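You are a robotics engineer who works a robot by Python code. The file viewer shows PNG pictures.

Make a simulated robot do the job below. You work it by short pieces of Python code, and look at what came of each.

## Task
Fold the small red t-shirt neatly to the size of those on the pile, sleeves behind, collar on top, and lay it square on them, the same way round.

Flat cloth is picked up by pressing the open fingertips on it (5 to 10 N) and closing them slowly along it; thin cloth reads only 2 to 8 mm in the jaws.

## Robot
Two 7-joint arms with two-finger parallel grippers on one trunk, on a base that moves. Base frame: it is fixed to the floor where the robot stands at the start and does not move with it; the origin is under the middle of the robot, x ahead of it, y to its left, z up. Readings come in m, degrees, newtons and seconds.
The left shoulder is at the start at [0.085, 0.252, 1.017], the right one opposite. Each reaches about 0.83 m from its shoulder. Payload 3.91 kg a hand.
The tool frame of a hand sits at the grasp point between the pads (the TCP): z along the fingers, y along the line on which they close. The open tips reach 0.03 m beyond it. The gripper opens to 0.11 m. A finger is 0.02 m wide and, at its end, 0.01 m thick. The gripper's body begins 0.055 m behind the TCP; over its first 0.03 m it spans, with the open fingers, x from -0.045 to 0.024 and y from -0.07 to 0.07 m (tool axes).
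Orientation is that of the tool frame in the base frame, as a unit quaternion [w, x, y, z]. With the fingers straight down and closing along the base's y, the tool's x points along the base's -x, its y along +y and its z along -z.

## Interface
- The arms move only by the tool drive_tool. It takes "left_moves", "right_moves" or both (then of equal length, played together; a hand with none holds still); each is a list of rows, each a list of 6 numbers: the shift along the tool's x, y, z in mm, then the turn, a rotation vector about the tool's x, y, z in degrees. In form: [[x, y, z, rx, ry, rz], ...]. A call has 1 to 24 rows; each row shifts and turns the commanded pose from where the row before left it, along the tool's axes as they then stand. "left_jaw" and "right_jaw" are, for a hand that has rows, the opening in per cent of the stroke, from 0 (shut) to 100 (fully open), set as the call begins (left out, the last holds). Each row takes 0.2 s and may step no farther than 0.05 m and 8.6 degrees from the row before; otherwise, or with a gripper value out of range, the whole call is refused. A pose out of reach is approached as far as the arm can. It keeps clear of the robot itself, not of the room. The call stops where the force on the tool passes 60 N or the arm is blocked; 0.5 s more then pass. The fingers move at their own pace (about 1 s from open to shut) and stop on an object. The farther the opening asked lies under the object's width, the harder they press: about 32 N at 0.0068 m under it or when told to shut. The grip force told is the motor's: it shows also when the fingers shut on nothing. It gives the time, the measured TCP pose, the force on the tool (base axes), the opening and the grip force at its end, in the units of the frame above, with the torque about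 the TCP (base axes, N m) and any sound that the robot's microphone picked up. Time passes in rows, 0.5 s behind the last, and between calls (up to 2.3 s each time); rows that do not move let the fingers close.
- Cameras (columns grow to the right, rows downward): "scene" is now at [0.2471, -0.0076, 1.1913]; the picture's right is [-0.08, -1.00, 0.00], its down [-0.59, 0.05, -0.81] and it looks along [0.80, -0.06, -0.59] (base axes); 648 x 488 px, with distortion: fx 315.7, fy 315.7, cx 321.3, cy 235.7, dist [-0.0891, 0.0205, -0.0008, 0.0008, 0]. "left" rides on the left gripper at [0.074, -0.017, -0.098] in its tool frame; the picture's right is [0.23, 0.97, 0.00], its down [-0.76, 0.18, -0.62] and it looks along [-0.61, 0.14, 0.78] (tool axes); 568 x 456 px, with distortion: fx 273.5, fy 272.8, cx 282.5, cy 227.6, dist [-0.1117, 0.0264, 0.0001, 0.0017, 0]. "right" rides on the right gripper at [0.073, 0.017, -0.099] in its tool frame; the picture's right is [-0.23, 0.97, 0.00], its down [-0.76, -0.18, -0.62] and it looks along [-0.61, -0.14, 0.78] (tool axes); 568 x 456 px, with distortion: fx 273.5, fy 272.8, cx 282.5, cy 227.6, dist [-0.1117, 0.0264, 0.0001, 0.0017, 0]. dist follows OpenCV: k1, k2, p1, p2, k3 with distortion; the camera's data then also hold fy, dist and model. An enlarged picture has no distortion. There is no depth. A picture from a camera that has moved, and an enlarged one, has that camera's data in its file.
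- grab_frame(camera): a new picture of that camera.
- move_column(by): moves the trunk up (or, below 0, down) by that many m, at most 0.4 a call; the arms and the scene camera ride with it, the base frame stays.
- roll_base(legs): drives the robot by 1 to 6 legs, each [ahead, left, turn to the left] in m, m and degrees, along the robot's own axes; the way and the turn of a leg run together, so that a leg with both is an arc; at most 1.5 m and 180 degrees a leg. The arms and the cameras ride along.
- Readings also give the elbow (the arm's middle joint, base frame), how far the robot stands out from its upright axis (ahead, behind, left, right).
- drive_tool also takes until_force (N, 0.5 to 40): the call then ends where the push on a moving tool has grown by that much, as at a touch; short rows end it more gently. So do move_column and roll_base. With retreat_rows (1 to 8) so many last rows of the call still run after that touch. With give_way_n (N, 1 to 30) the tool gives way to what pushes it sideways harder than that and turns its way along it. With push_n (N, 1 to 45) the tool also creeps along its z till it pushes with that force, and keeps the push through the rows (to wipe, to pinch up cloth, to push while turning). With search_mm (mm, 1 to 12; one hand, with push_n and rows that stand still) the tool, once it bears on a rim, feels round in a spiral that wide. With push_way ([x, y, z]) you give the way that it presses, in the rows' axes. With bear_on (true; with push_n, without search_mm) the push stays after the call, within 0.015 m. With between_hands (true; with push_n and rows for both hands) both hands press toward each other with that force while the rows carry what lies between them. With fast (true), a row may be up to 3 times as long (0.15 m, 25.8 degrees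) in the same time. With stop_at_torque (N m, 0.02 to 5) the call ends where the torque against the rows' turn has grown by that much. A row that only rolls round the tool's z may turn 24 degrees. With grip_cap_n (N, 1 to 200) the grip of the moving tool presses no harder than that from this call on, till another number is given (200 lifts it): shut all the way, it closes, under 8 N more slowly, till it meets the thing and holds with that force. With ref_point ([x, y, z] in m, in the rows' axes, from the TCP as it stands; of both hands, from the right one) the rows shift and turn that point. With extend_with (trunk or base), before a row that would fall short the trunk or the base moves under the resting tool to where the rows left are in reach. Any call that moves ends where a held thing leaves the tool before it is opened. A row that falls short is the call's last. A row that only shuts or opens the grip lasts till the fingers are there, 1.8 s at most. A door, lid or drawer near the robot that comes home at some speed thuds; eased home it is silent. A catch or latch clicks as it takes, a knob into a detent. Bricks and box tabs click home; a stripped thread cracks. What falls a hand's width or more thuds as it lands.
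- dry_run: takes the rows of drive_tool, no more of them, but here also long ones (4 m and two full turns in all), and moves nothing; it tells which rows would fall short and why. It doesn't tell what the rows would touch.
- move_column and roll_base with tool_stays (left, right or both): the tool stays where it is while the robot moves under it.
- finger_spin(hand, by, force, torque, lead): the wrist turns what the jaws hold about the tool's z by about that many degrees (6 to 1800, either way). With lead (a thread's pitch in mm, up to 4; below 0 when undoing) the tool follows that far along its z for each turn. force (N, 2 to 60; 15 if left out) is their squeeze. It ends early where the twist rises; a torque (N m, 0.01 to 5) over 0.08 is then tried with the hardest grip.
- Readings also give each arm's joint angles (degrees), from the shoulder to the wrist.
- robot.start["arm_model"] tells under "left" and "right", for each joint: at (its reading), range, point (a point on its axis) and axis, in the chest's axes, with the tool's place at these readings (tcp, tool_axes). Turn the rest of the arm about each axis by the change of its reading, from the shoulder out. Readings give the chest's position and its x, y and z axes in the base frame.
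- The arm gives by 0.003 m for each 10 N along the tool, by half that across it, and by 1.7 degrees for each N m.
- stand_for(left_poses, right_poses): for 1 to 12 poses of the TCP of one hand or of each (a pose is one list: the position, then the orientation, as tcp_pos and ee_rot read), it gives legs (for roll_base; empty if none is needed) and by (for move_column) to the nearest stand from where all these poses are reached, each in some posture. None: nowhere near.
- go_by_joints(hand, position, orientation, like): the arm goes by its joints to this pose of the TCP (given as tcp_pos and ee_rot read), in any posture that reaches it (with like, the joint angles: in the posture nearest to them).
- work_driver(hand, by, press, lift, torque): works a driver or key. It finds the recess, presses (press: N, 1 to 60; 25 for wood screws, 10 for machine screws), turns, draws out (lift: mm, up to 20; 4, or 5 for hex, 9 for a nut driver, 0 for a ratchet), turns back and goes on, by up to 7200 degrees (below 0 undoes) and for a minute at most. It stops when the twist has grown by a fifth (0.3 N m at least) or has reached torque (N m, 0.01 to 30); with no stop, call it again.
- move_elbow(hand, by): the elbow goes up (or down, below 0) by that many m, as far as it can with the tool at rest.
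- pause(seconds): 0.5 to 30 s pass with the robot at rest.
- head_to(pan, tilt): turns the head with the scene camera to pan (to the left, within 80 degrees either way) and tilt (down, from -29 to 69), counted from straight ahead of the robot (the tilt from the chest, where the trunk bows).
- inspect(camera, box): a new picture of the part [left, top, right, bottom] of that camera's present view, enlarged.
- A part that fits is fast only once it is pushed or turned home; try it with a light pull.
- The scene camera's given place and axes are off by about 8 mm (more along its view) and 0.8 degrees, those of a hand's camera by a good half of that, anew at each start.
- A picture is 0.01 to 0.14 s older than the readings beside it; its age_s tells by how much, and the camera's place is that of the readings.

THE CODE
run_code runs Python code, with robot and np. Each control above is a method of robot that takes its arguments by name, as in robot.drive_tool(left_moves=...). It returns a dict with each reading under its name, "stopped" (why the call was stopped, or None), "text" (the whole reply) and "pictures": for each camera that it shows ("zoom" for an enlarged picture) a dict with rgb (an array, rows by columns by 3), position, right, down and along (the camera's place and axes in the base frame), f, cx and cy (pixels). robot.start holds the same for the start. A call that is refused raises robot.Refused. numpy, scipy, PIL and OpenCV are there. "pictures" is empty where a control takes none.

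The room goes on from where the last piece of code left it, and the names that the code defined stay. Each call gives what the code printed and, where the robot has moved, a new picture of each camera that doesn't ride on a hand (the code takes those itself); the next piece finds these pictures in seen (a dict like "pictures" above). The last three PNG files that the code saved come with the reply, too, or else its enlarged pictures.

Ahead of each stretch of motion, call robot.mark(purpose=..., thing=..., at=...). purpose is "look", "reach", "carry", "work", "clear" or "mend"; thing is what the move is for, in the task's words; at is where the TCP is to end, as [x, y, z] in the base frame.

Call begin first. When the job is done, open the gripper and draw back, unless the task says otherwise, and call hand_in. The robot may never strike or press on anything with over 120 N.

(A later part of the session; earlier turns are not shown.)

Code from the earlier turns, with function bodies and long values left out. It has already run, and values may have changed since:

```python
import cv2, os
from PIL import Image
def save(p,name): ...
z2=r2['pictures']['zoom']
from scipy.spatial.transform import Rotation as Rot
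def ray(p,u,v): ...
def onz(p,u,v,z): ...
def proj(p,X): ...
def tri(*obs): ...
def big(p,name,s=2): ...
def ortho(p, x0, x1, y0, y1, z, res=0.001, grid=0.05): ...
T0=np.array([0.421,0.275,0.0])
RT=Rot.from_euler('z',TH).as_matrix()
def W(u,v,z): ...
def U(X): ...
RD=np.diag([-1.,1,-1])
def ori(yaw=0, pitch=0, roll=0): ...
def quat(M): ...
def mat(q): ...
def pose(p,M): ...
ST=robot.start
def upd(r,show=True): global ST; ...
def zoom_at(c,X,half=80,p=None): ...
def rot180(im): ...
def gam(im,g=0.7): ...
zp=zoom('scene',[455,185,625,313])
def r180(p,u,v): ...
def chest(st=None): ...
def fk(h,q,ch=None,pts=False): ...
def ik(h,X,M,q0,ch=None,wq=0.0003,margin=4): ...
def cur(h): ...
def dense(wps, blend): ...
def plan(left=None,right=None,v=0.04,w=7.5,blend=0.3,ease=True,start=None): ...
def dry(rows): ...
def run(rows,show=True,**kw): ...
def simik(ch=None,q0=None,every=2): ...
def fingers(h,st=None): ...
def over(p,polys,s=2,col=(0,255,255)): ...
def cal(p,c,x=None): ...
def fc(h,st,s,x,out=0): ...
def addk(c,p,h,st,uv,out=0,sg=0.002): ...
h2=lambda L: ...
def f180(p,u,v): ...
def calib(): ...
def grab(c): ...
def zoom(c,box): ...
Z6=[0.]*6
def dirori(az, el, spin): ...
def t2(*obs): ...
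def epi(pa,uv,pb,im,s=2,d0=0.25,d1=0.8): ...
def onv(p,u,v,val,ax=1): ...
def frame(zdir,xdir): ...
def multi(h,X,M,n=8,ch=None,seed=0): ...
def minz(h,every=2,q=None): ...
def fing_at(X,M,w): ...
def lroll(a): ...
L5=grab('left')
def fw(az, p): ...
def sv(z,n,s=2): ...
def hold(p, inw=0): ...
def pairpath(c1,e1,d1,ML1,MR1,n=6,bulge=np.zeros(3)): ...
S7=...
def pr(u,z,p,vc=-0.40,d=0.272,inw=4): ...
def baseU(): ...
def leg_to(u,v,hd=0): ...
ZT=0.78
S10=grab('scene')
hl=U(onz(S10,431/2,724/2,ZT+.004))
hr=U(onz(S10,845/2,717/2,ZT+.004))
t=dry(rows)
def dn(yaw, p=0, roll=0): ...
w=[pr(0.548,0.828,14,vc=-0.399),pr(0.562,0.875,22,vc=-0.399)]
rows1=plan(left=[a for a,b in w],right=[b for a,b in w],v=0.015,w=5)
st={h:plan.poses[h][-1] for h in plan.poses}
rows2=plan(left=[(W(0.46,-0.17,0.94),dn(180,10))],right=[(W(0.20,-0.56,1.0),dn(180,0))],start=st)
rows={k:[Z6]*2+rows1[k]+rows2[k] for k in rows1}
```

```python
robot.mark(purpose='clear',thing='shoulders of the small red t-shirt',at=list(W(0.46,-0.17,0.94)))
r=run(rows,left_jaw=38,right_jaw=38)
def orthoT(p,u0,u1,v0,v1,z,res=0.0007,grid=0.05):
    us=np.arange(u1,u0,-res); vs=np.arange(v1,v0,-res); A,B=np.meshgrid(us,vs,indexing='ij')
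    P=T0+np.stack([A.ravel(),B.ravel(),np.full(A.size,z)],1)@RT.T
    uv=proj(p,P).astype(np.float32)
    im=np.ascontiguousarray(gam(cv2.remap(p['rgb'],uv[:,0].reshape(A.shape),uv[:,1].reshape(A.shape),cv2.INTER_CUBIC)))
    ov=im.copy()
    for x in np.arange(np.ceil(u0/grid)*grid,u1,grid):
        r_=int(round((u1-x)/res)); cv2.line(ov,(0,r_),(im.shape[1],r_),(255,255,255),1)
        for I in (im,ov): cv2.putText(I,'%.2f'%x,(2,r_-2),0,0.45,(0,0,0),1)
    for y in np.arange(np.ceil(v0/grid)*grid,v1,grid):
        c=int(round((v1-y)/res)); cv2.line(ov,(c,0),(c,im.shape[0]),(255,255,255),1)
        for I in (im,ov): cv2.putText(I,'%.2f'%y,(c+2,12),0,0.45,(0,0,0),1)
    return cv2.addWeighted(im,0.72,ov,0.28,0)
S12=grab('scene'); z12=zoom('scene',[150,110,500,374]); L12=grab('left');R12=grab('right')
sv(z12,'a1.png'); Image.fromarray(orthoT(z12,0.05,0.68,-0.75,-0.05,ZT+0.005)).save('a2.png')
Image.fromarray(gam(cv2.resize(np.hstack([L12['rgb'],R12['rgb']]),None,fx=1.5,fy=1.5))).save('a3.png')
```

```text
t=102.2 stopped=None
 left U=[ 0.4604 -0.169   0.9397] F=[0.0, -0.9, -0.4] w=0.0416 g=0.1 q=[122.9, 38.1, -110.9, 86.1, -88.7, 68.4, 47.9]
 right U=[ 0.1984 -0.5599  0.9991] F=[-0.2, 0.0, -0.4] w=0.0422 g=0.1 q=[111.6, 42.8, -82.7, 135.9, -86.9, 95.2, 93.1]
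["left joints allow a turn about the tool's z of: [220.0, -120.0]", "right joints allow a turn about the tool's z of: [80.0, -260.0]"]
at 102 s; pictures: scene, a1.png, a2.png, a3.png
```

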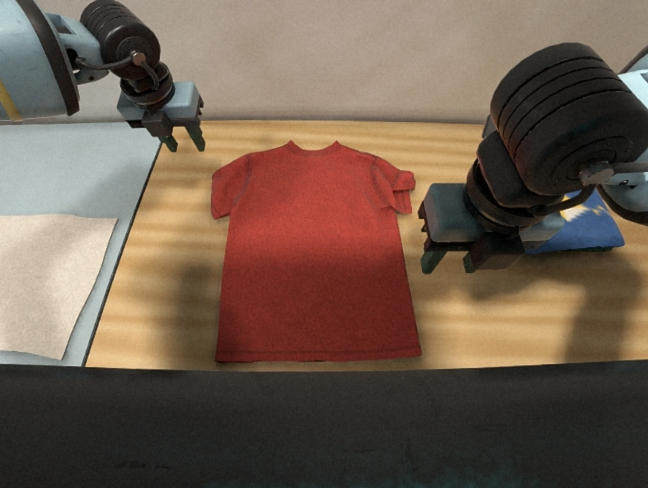

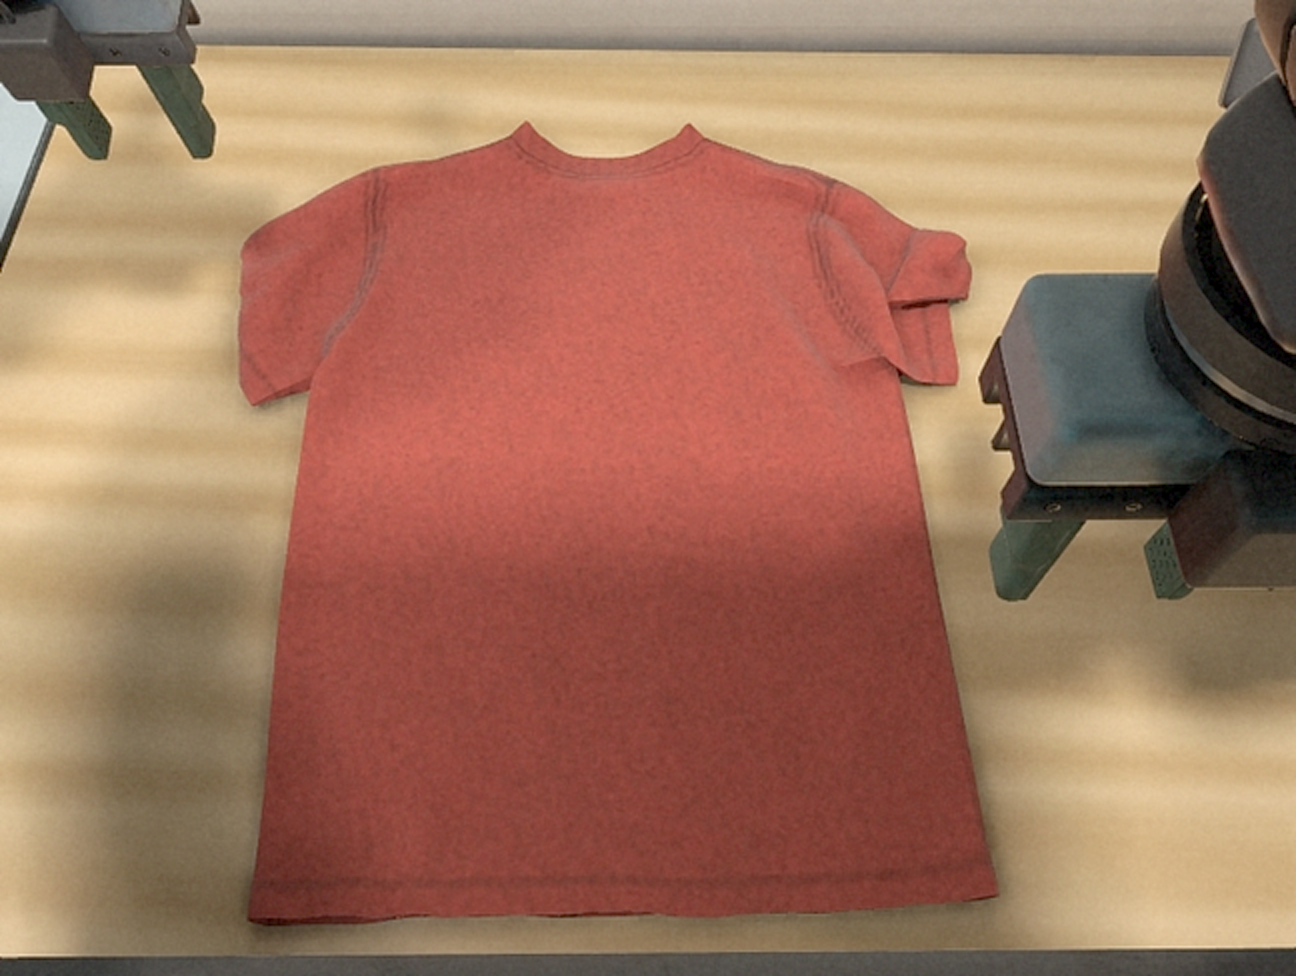

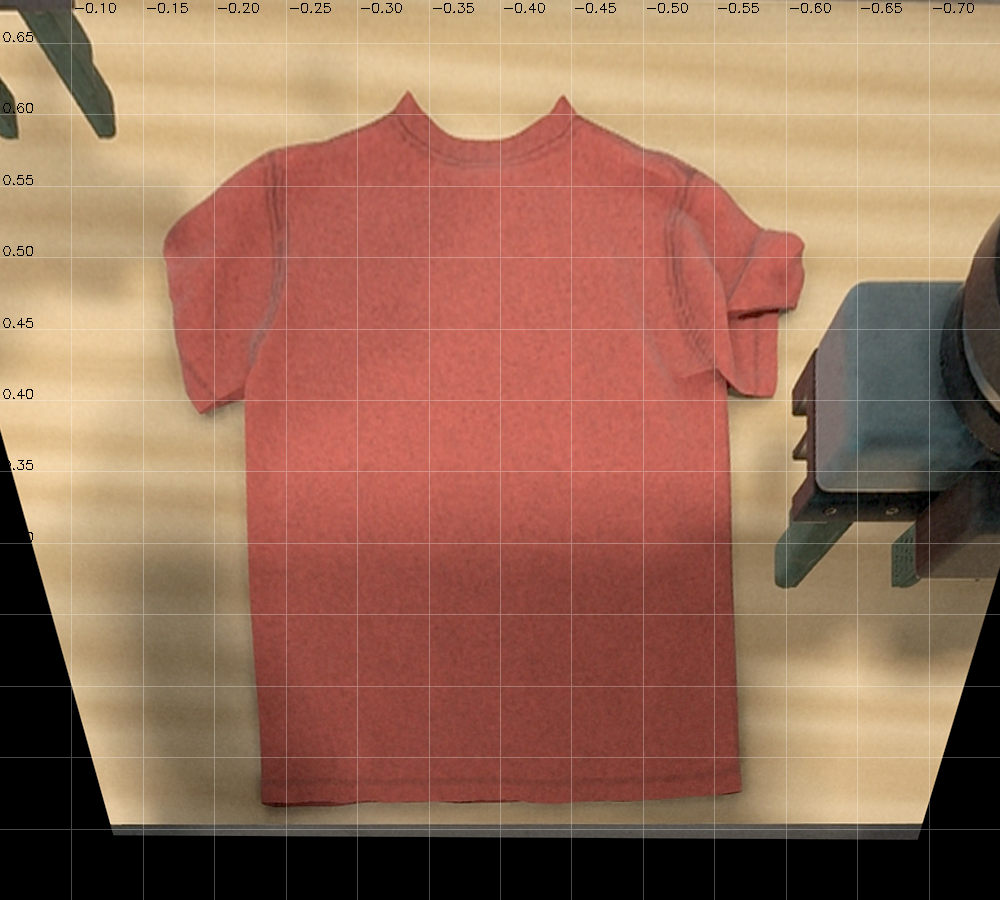

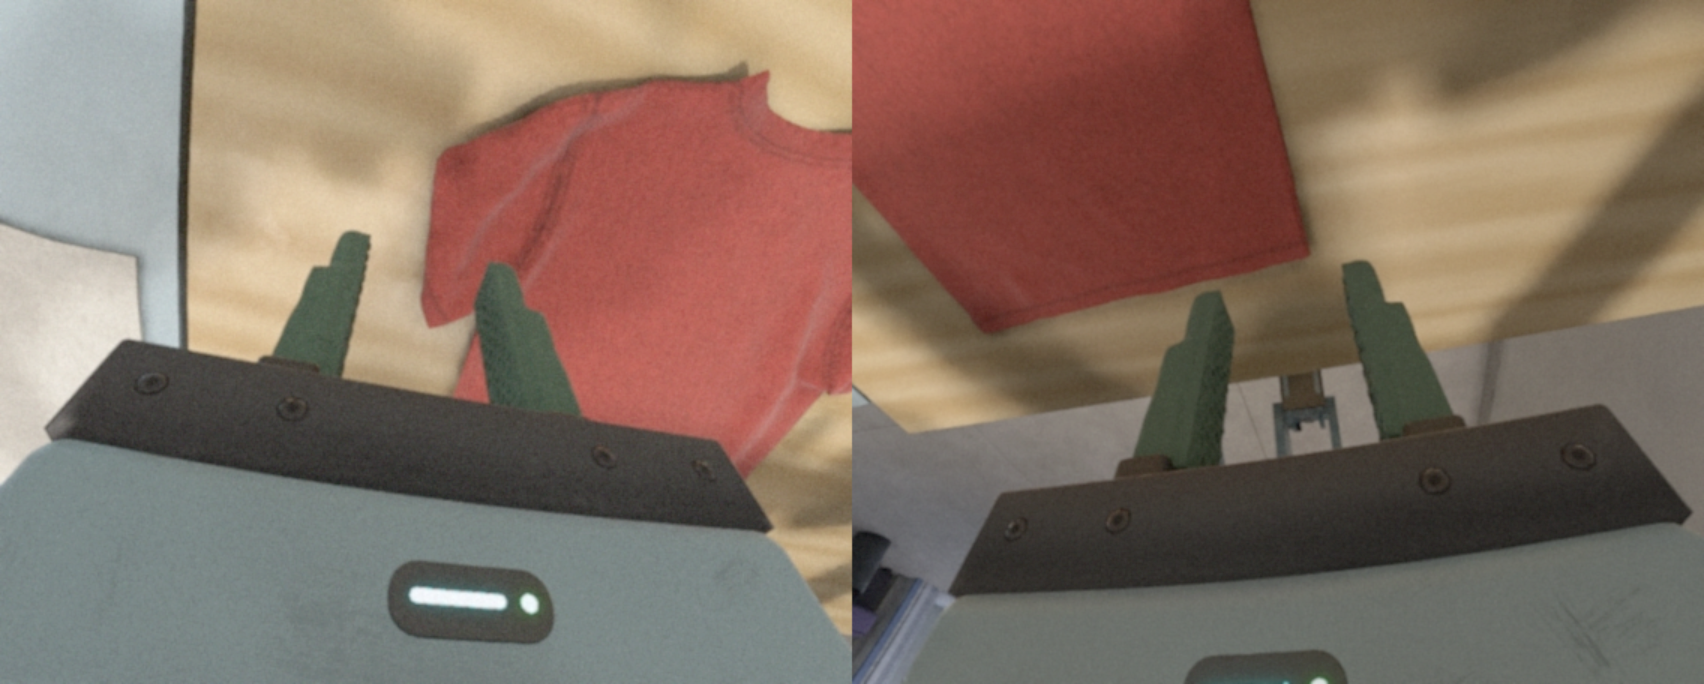

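```python
def tipM(u,v,z,M): return (W(u,v,z)-0.03*M[:,2],M)
ML=dn(185,0,-3); MRr=dn(180,0,-3)
rows=plan(left=[tipM(0.475,-0.18,0.86,ML),tipM(0.485,-0.185,0.815,ML)],right=[tipM(0.16,-0.29,0.89,MRr),tipM(0.14,-0.245,0.815,MRr)],v=0.035); t=dry(rows); simik()
if 'every row' in t:
    robot.mark(purpose='reach',thing='left sleeve and hem corner of the small red t-shirt',at=list(W(0.485,-0.185,0.81)))
    r=run(rows,left_jaw=38,right_jaw=30)
    zL=zoom('left',[130,30,450,287]);zR=zoom('right',[130,30,450,287])
    def tips_on(h,z):
        p,M=cur(h); p=p+M[:,2]*0.03; p[2]=z; return fing_at(p-M[:,2]*0.03,M,ST[h+'_gripper_width'])
    Image.fromarray(gam(over(zL,fingers('left')+tips_on('left',ZT),2))).save('a1.png')
    Image.fromarray(gam(over(zR,fingers('right')+tips_on('right',ZT),2))).save('a2.png')
```

```text
12 rows: every row is in reach
left q [ 110.   27. -109.   62.  -80.   68.   39.] worst [0.    0.001] elbow [ 0.2293 -0.0338  1.1367]
right q [  98.  -18. -101.   89. -104.   87.  109.] worst [0.    0.001] elbow [ 0.2143 -0.5302  1.0758]
t=105.5 stopped=None
 left U=[ 0.486  -0.1824  0.8453] F=[-0.1, -0.4, -0.5] w=0.0416 g=0.0 q=[110.5, 26.7, -110.2, 61.9, -79.5, 67.8, 38.1]
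 right U=[ 0.142  -0.2431  0.8445] F=[-0.1, 0.0, 0.0] w=0.0333 g=0.1 q=[93.5, -17.6, -98.1, 88.6, -108.5, 90.8, 107.8]
["left joints allow a turn about the tool's z of: [210.0, -130.0]", "right joints allow a turn about the tool's z of: [70.0, -10.0]"]
at 105 s; pictures: scene, a1.png, a2.png
```

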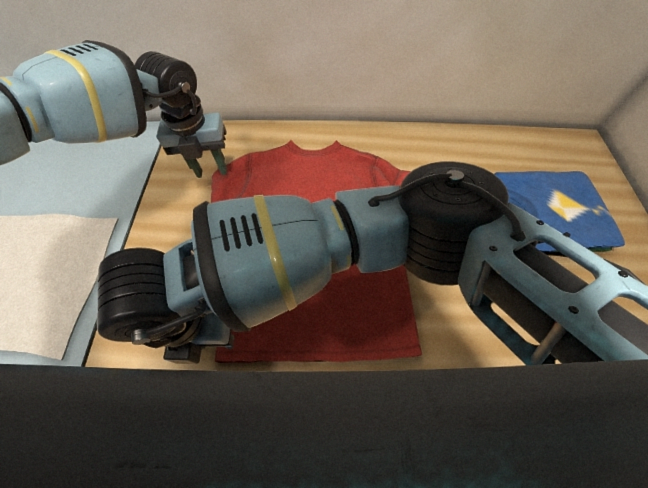

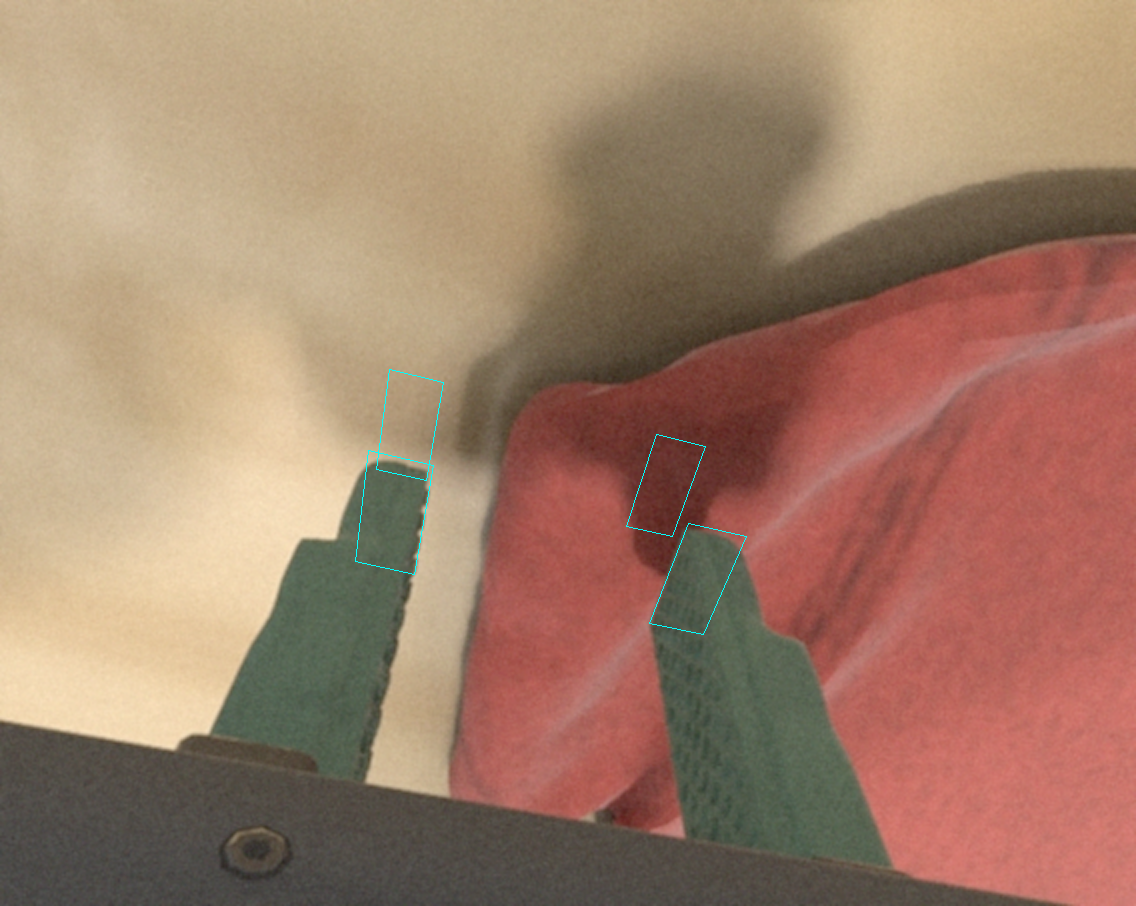

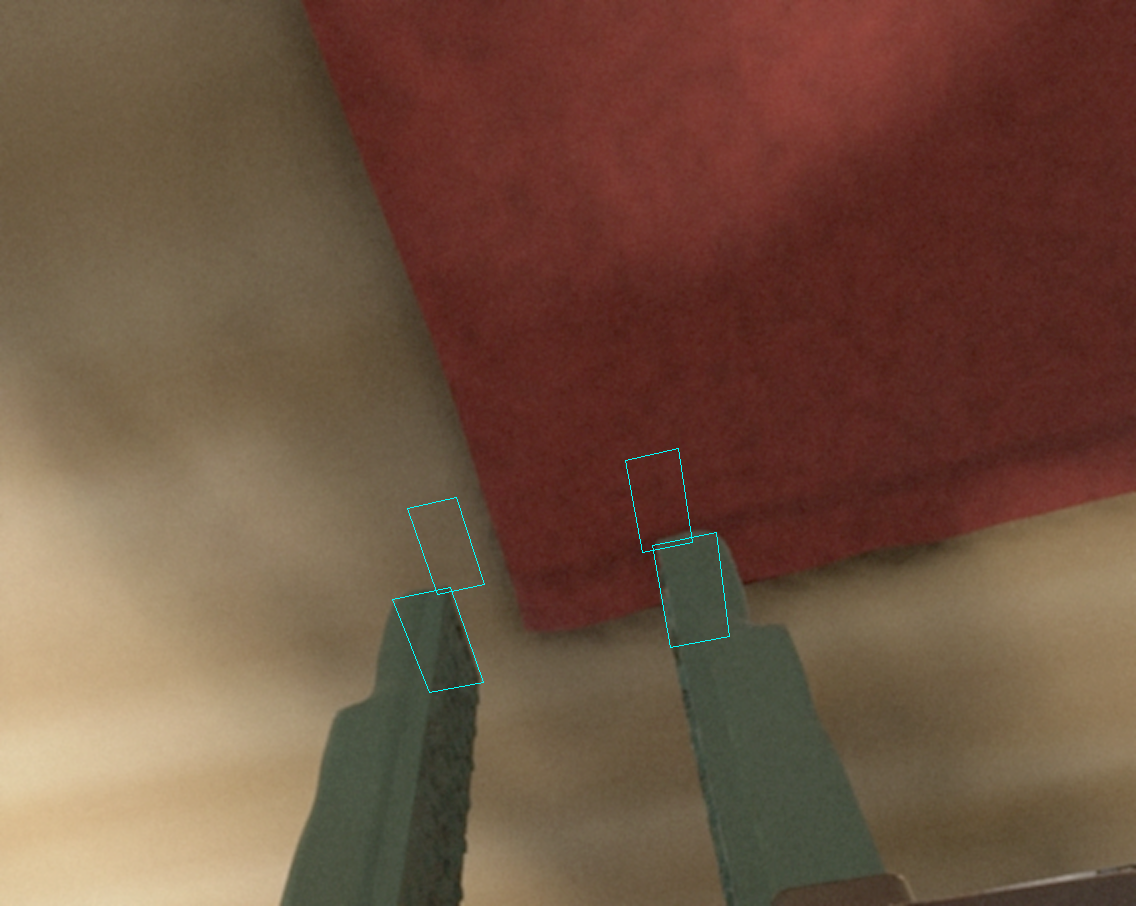

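```python
rows=plan(left=[tipM(0.483,-0.190,0.789,ML)],right=[tipM(0.139,-0.245,0.789,MRr)],v=0.012)
r=run(rows)
r=upd(robot.drive_tool(left_moves=[Z6]*6,right_moves=[Z6]*6,push_n=6)); print(r['text'])
```

```text
t=106.6 stopped=None
 left U=[ 0.4821 -0.1888  0.8179] F=[-0.1, -0.1, 0.0] w=0.0416 g=0.0 q=[107.8, 25.4, -110.5, 60.5, -80.5, 65.5, 38.5]
 right U=[ 0.138  -0.2444  0.8184] F=[0.0, 0.0, 0.3] w=0.0333 g=0.1 q=[91.2, -17.6, -100.8, 87.2, -110.5, 88.5, 108.0]
["left joints allow a turn about the tool's z of: [210.0, -130.0]", "right joints allow a turn about the tool's z of: [70.0, -10.0]"]
t=108.2 stopped=None
 left U=[ 0.4824 -0.1892  0.8144] F=[-1.3, 0.5, 5.4] w=0.0413 g=0.1 q=[107.3, 25.1, -110.3, 59.7, -80.4, 65.1, 37.9]
 right U=[ 0.1376 -0.2442  0.808 ] F=[1.1, -0.5, 6.4] w=0.0333 g=0.1 q=[90.3, -17.7, -101.9, 86.1, -111.4, 87.4, 107.5]
time_s: 108.2
left_tcp_pos: [0.9341, 0.2027, 0.8144]
left_ee_rot: [0.029, 0.987, 0.158, 0.004]
left_ft_force: [-1.3, 0.5, 5.4]
left_mean force: [-0.92, 0.17, 3.72]
left_wrist_torque: [-0.07, 0.01, -0.04]
left_gripper_width: 0.0413
left_grip_force: 0.1
left_joint angles: [107.3, 25.1, -110.3, 59.7, -80.4, 65.1, 37.9]
left_elbow: [0.655, 0.2869, 1.1201]
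right_tcp_pos: [0.6115, 0.0693, 0.808]
right_ee_rot: [0.026, 0.993, 0.115, 0.005]
right_ft_force: [1.1, -0.5, 6.4]
right_mean force: [0.11, 0.03, 0.79]
right_wrist_torque: [0.01, -0.02, 0.02]
right_gripper_width: 0.0333
right_grip_force: 0.1
right_joint angles: [90.3, -17.7, -101.9, 86.1, -111.4, 87.4, 107.5]
right_elbow: [0.7402, -0.1971, 1.0379]
left joints allow a turn about the tool's z of: [210.0, -130.0]
right joints allow a turn about the tool's z of: [70.0, -10.0]
trunk travel left (down, up): [-0.427, 0.087]
robot x, y, heading: [0.3851, -0.1538, 13.6]
stands out: [0.72, 0.28, 0.45, 0.32]
chest position: [0.421, -0.1473, 1.1744]
chest axes: [[0.8901, 0.213, -0.403], [-0.2326, 0.9726, 0.0002], [0.392, 0.0935, 0.9152]]
head pan, tilt: [0.1, 60.1]
at 108 s; pictures: scene
```

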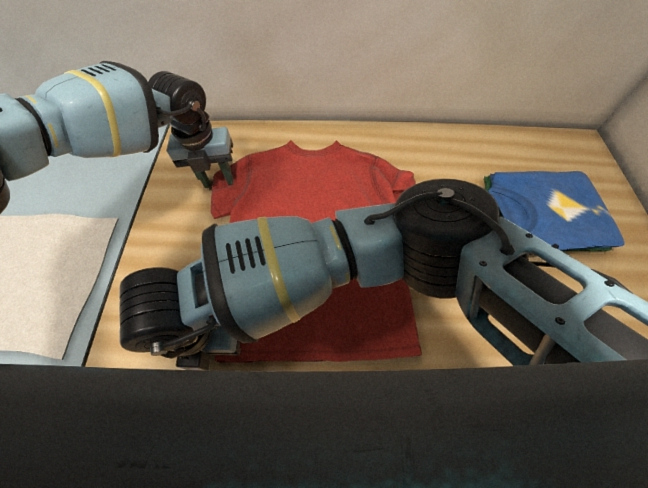

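```python
robot.mark(purpose='work',thing='left side of the small red t-shirt',at=list(W(0.483,-0.208,0.812)))
r=upd(robot.drive_tool(left_moves=[[0,4,0,0,0,0]]*4+[Z6]*2,right_moves=[[0,3.2,0,0,0,0]]*4+[Z6]*2,push_n=6,left_jaw=0,right_jaw=0,grip_cap_n=30))
zL=zoom('left',[130,30,450,287]);zR=zoom('right',[130,30,450,287])
Image.fromarray(gam(cv2.resize(np.hstack([zL['rgb'],zR['rgb']]),None,fx=1.5,fy=1.5))).save('a1.png')
```

```text
t=109.8 stopped=None
 left U=[ 0.4842 -0.2048  0.8158] F=[-0.7, 1.3, 5.9] w=0.0035 g=31.3 q=[107.4, 23.1, -110.4, 59.0, -80.8, 65.6, 40.0]
 right U=[ 0.1376 -0.2565  0.8084] F=[-0.5, 1.5, 4.7] w=0.0026 g=31.7 q=[90.5, -15.3, -101.7, 89.2, -111.3, 87.4, 108.1]
at 110 s; pictures: scene, a1.png
```

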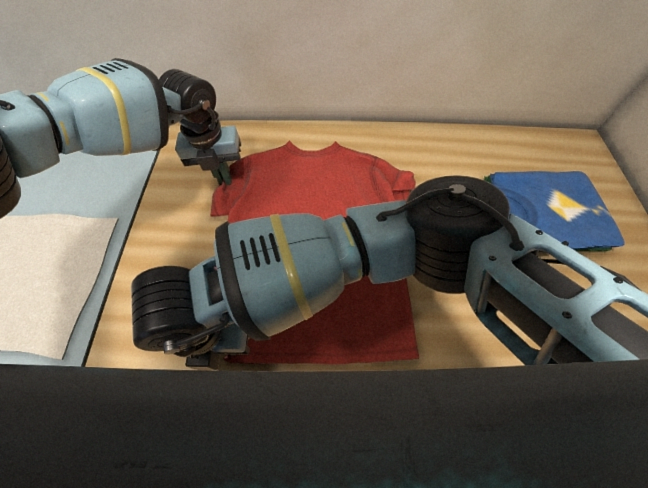

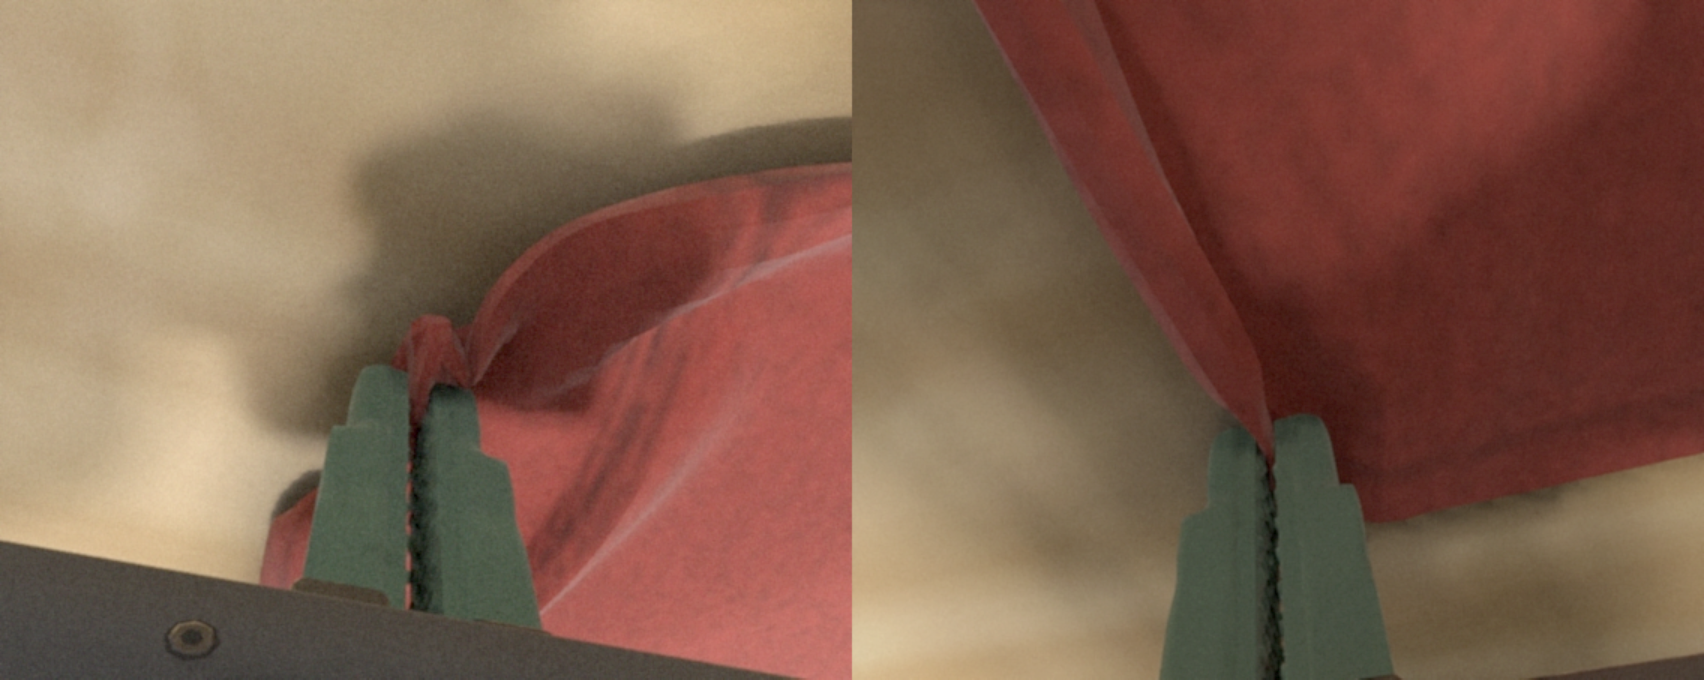

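```python
def tip(h): p,M=cur(h); return U(p+0.03*M[:,2])
def arc(h,end,H,yaw0,yaw1,r0,r1,p0=0,p1=0,n=8):
    a=tip(h); e=np.array(end,float); out=[]
    for s in np.linspace(0,1,n+1)[1:]:
        k=(1-np.cos(np.pi*s))/2; P=a+(e-a)*k; P[2]+=H*np.sin(np.pi*s)
        out.append(tipM(*P,dn(yaw0+(yaw1-yaw0)*s,p0+(p1-p0)*s,r0+(r1-r0)*s)))
    return out
print(tip('left'),tip('right'))
Lw=arc('left',(0.484,-0.366,0.803),0.062,185,178,-3,20,0,8); Rw=arc('right',(0.136,-0.323,0.798),0.026,180,180,-3,35)
rows=plan(left=Lw,right=Rw,v=0.016,w=4); t=dry(rows); simik()
if 'every row' in t:
    robot.mark(purpose='work',thing='left side of the small red t-shirt',at=list(Lw[-1][0]))
    r=run(rows)
    L13=grab('left');R13=grab('right');S13=grab('scene')
    Image.fromarray(gam(cv2.resize(np.hstack([L13['rgb'],R13['rgb']]),None,fx=1.5,fy=1.5))).save('a1.png')
    z13=zoom('scene',[150,110,500,374]);Image.fromarray(orthoT(z13,0.05,0.68,-0.75,-0.05,ZT+0.008)).save('a2.png')
```

```text
[ 0.4844 -0.2062  0.7858] [ 0.1375 -0.2579  0.7784]
16 rows: every row is in reach
left q [ 107.  -11. -119.   39.  -91.   78.   50.] worst [0.    0.002] elbow [ 0.2385 -0.2469  1.1157]
right q [  82.   21.  -99.  123. -136.   57.  108.] worst [0.    0.001] elbow [ 0.1924 -0.7522  0.9936]
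t=113.5 stopped=None
 left U=[ 0.4786 -0.3776  0.8291] F=[0.0, -0.4, 0.0] w=0.0035 g=32.6 q=[107.0, -10.5, -118.2, 39.4, -92.1, 78.1, 50.5]
 right U=[ 0.1366 -0.3409  0.821 ] F=[0.4, -1.9, -2.7] w=0.0026 g=32.1 q=[82.5, 20.7, -99.4, 123.4, -136.2, 56.7, 108.5]
["left joints allow a turn about the tool's z of: [220.0, -120.0]", "right joints allow a turn about the tool's z of: [120.0, -340.0]"]
at 113 s; pictures: scene, a1.png, a2.png
```

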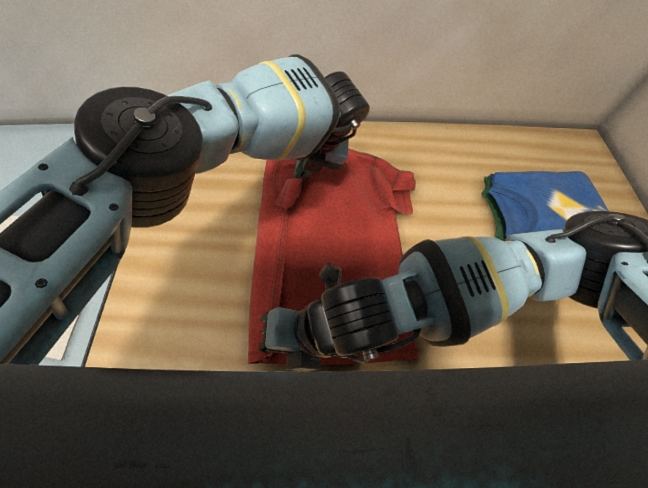

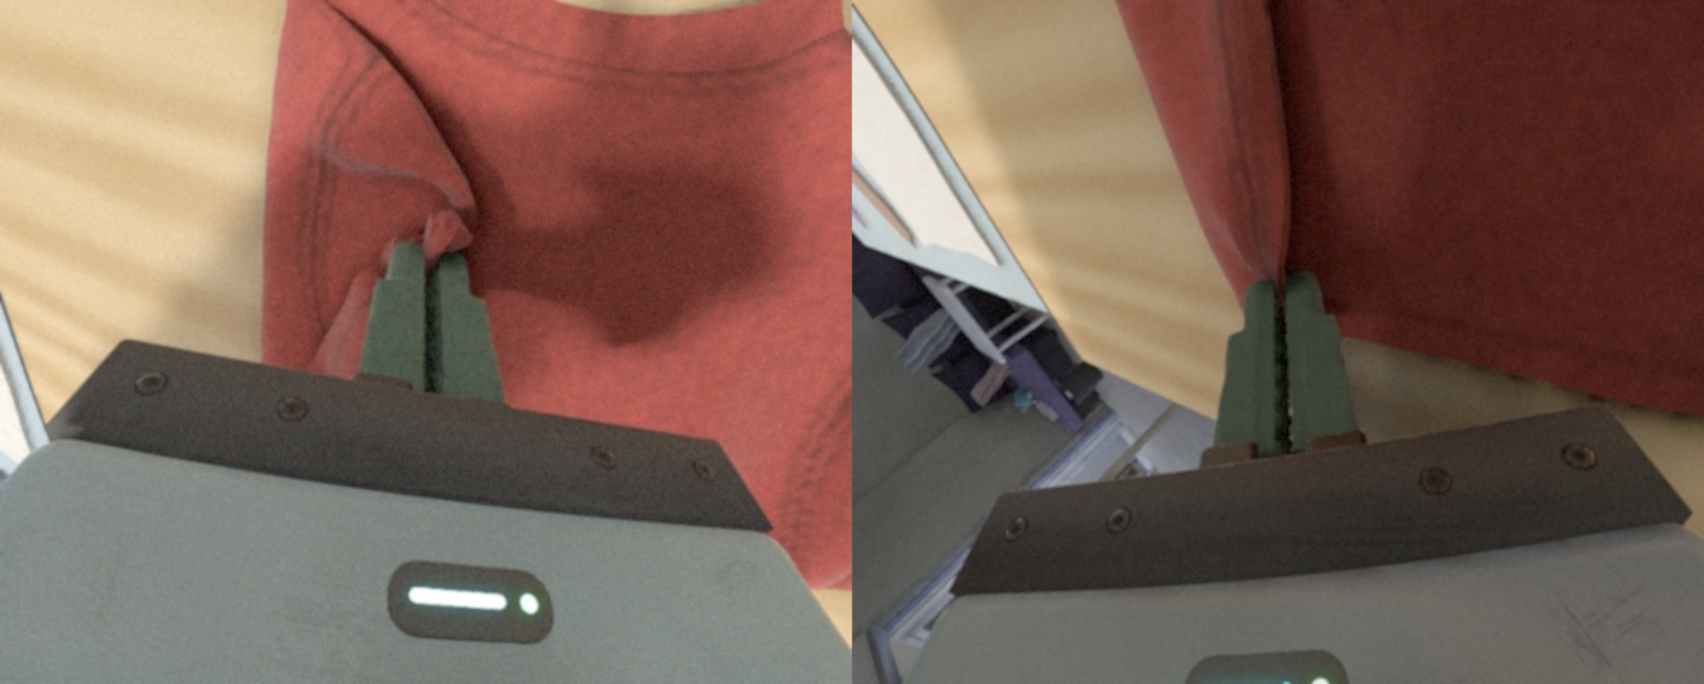

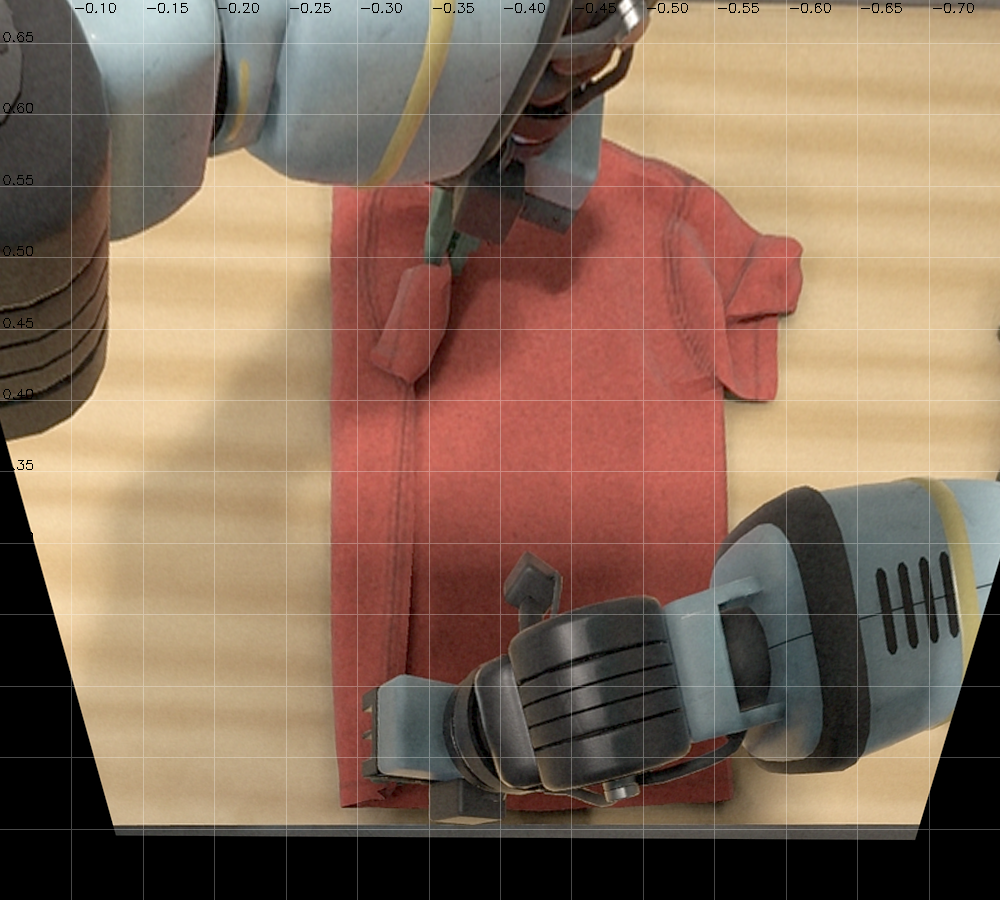

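```python
zpc=cal(zp,'scene'); z2c=cal(z2,'scene')
zq=zoom('scene',[470,160,630,280])
Image.fromarray(np.hstack([orthoT(zpc,0.24,0.55,-1.05,-0.70,0.810,0.0005,0.05),orthoT(z2c,0.24,0.55,-1.05,-0.70,0.810,0.0005,0.05)])).save('a1.png')
Image.fromarray(np.hstack([orthoT(S7,0.24,0.55,-1.05,-0.70,0.810,0.0005,0.05),orthoT(L5,0.24,0.55,-1.05,-0.70,0.810,0.0005,0.05)])).save('a2.png')
```

```text
at 113 s; pictures: a1.png, a2.png
```

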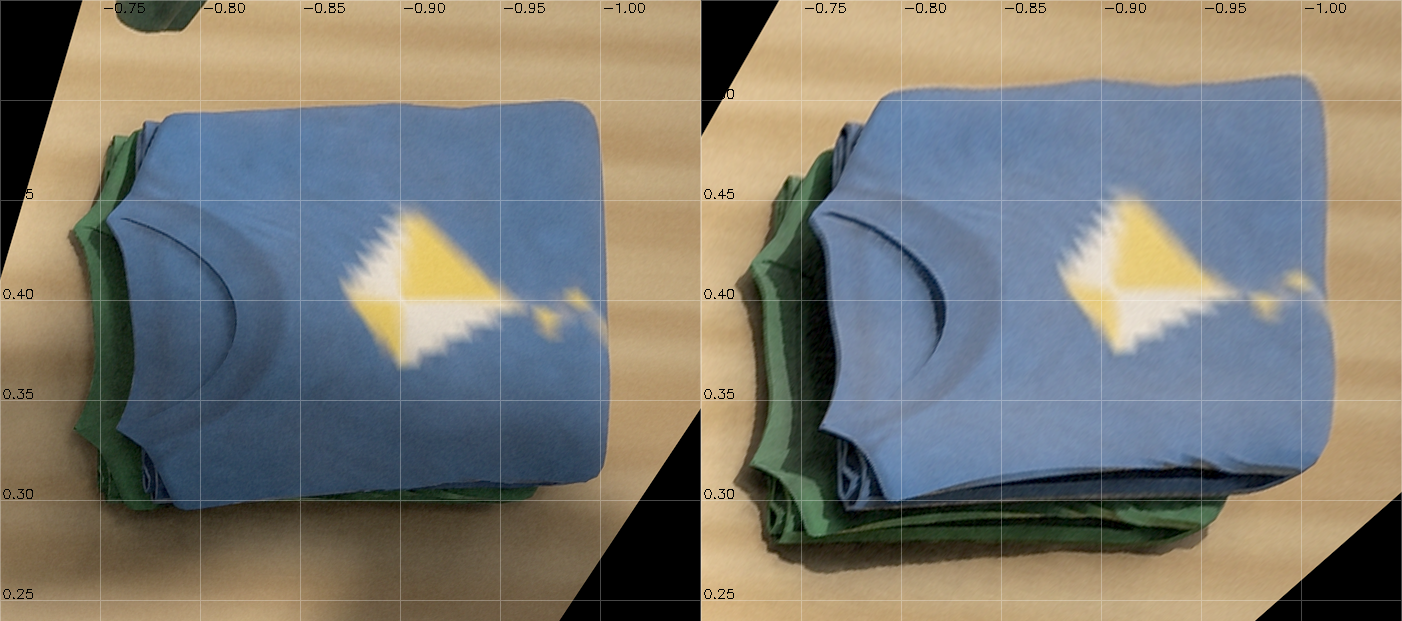

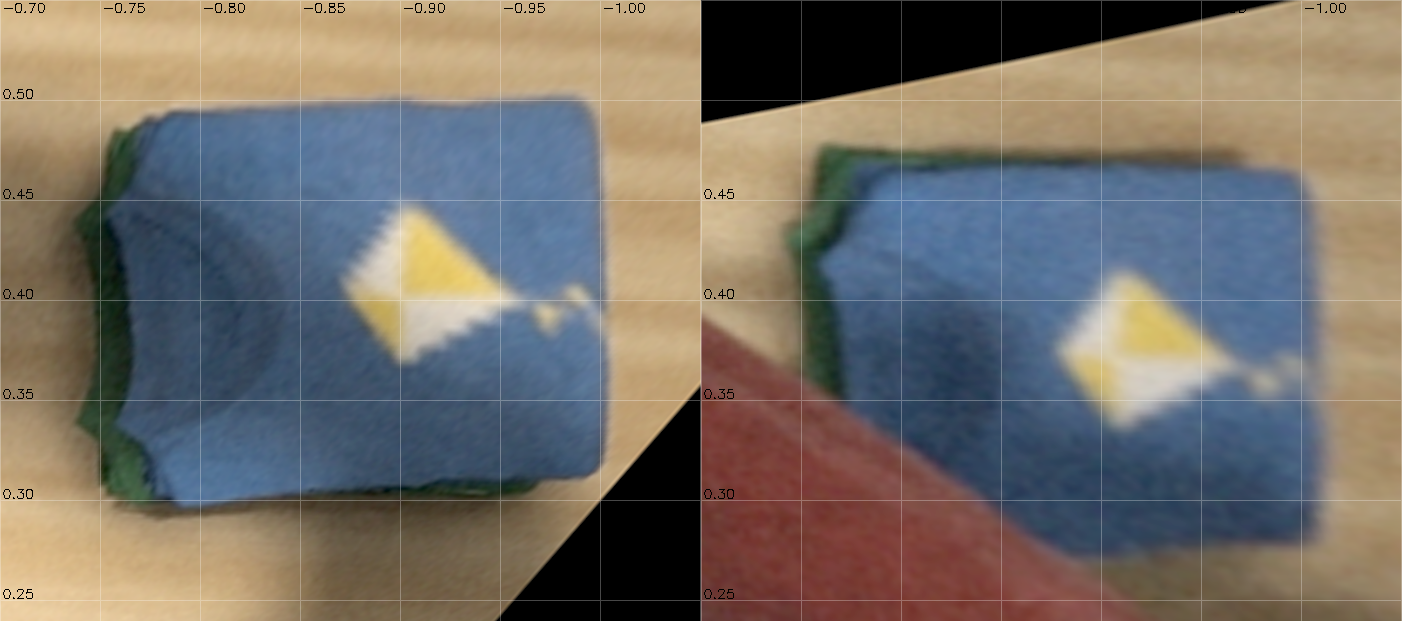

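```python
MLe=dn(178,8,20); MRe=dn(180,0,35)
rows=plan(left=[tipM(0.484,-0.386,0.800,MLe)],right=[tipM(0.136,-0.342,0.798,MRe)],v=0.008); t=dry(rows)
r=run(rows)
z13=zoom('scene',[150,110,500,374]);Image.fromarray(orthoT(z13,0.05,0.68,-0.75,-0.05,ZT+0.008)).save('a1.png')
Lw=[tipM(0.484,-0.40,0.815,MLe),tipM(0.46,-0.42,0.87,dn(178,8,10))]; Rw=[tipM(0.136,-0.375,0.812,MRe),tipM(0.14,-0.42,0.86,dn(180,0,25))]
rows=plan(left=Lw,right=Rw,v=0.02); t=dry(rows); simik()
if 'every row' in t:
    robot.mark(purpose='clear',thing='left side of the small red t-shirt',at=list(Lw[-1][0]))
    r=run({k:[Z6]*2+v for k,v in rows.items()},left_jaw=30,right_jaw=24)
    L13=grab('left');R13=grab('right')
    Image.fromarray(gam(cv2.resize(np.hstack([L13['rgb'],R13['rgb']]),None,fx=1.5,fy=1.5))).save('a2.png')
    z13=zoom('scene',[150,110,500,374]);Image.fromarray(orthoT(z13,0.05,0.68,-0.75,-0.05,ZT+0.008)).save('a3.png')
```

```text
4 rows: every row is in reach
t=114.7 stopped=None
 left U=[ 0.4798 -0.3956  0.8273] F=[-0.1, -0.2, -0.1] w=0.0035 g=32.0 q=[104.7, -15.9, -118.3, 30.2, -92.1, 79.2, 46.6]
 right U=[ 0.1364 -0.3594  0.8221] F=[0.8, -1.8, -2.4] w=0.0026 g=31.5 q=[82.5, 24.1, -99.4, 125.9, -136.1, 56.3, 107.5]
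["left joints allow a turn about the tool's z of: [220.0, -120.0]", "right joints allow a turn about the tool's z of: [120.0, -340.0]"]
7 rows: every row is in reach
left q [ 115.   -6. -111.   55.  -88.   78.   59.] worst [0.    0.003] elbow [ 0.2492 -0.2202  1.1642]
right q [  95.   32.  -96.  138. -121.   67.  108.] worst [0.    0.001] elbow [ 0.2005 -0.8155  1.0649]
t=117.2 stopped=None
 left U=[ 0.4556 -0.4251  0.8989] F=[-0.2, -0.3, -0.1] w=0.0333 g=0.0 q=[115.6, -5.8, -111.3, 55.4, -88.5, 78.1, 59.1]
 right U=[ 0.1396 -0.4333  0.8872] F=[0.5, -1.1, -2.2] w=0.0266 g=0.1 q=[95.2, 32.5, -97.0, 138.4, -121.0, 66.7, 108.5]
["left joints allow a turn about the tool's z of: [230.0, -110.0]", "right joints allow a turn about the tool's z of: [100.0, -350.0]"]
at 117 s; pictures: scene, a1.png, a2.png, a3.png
```

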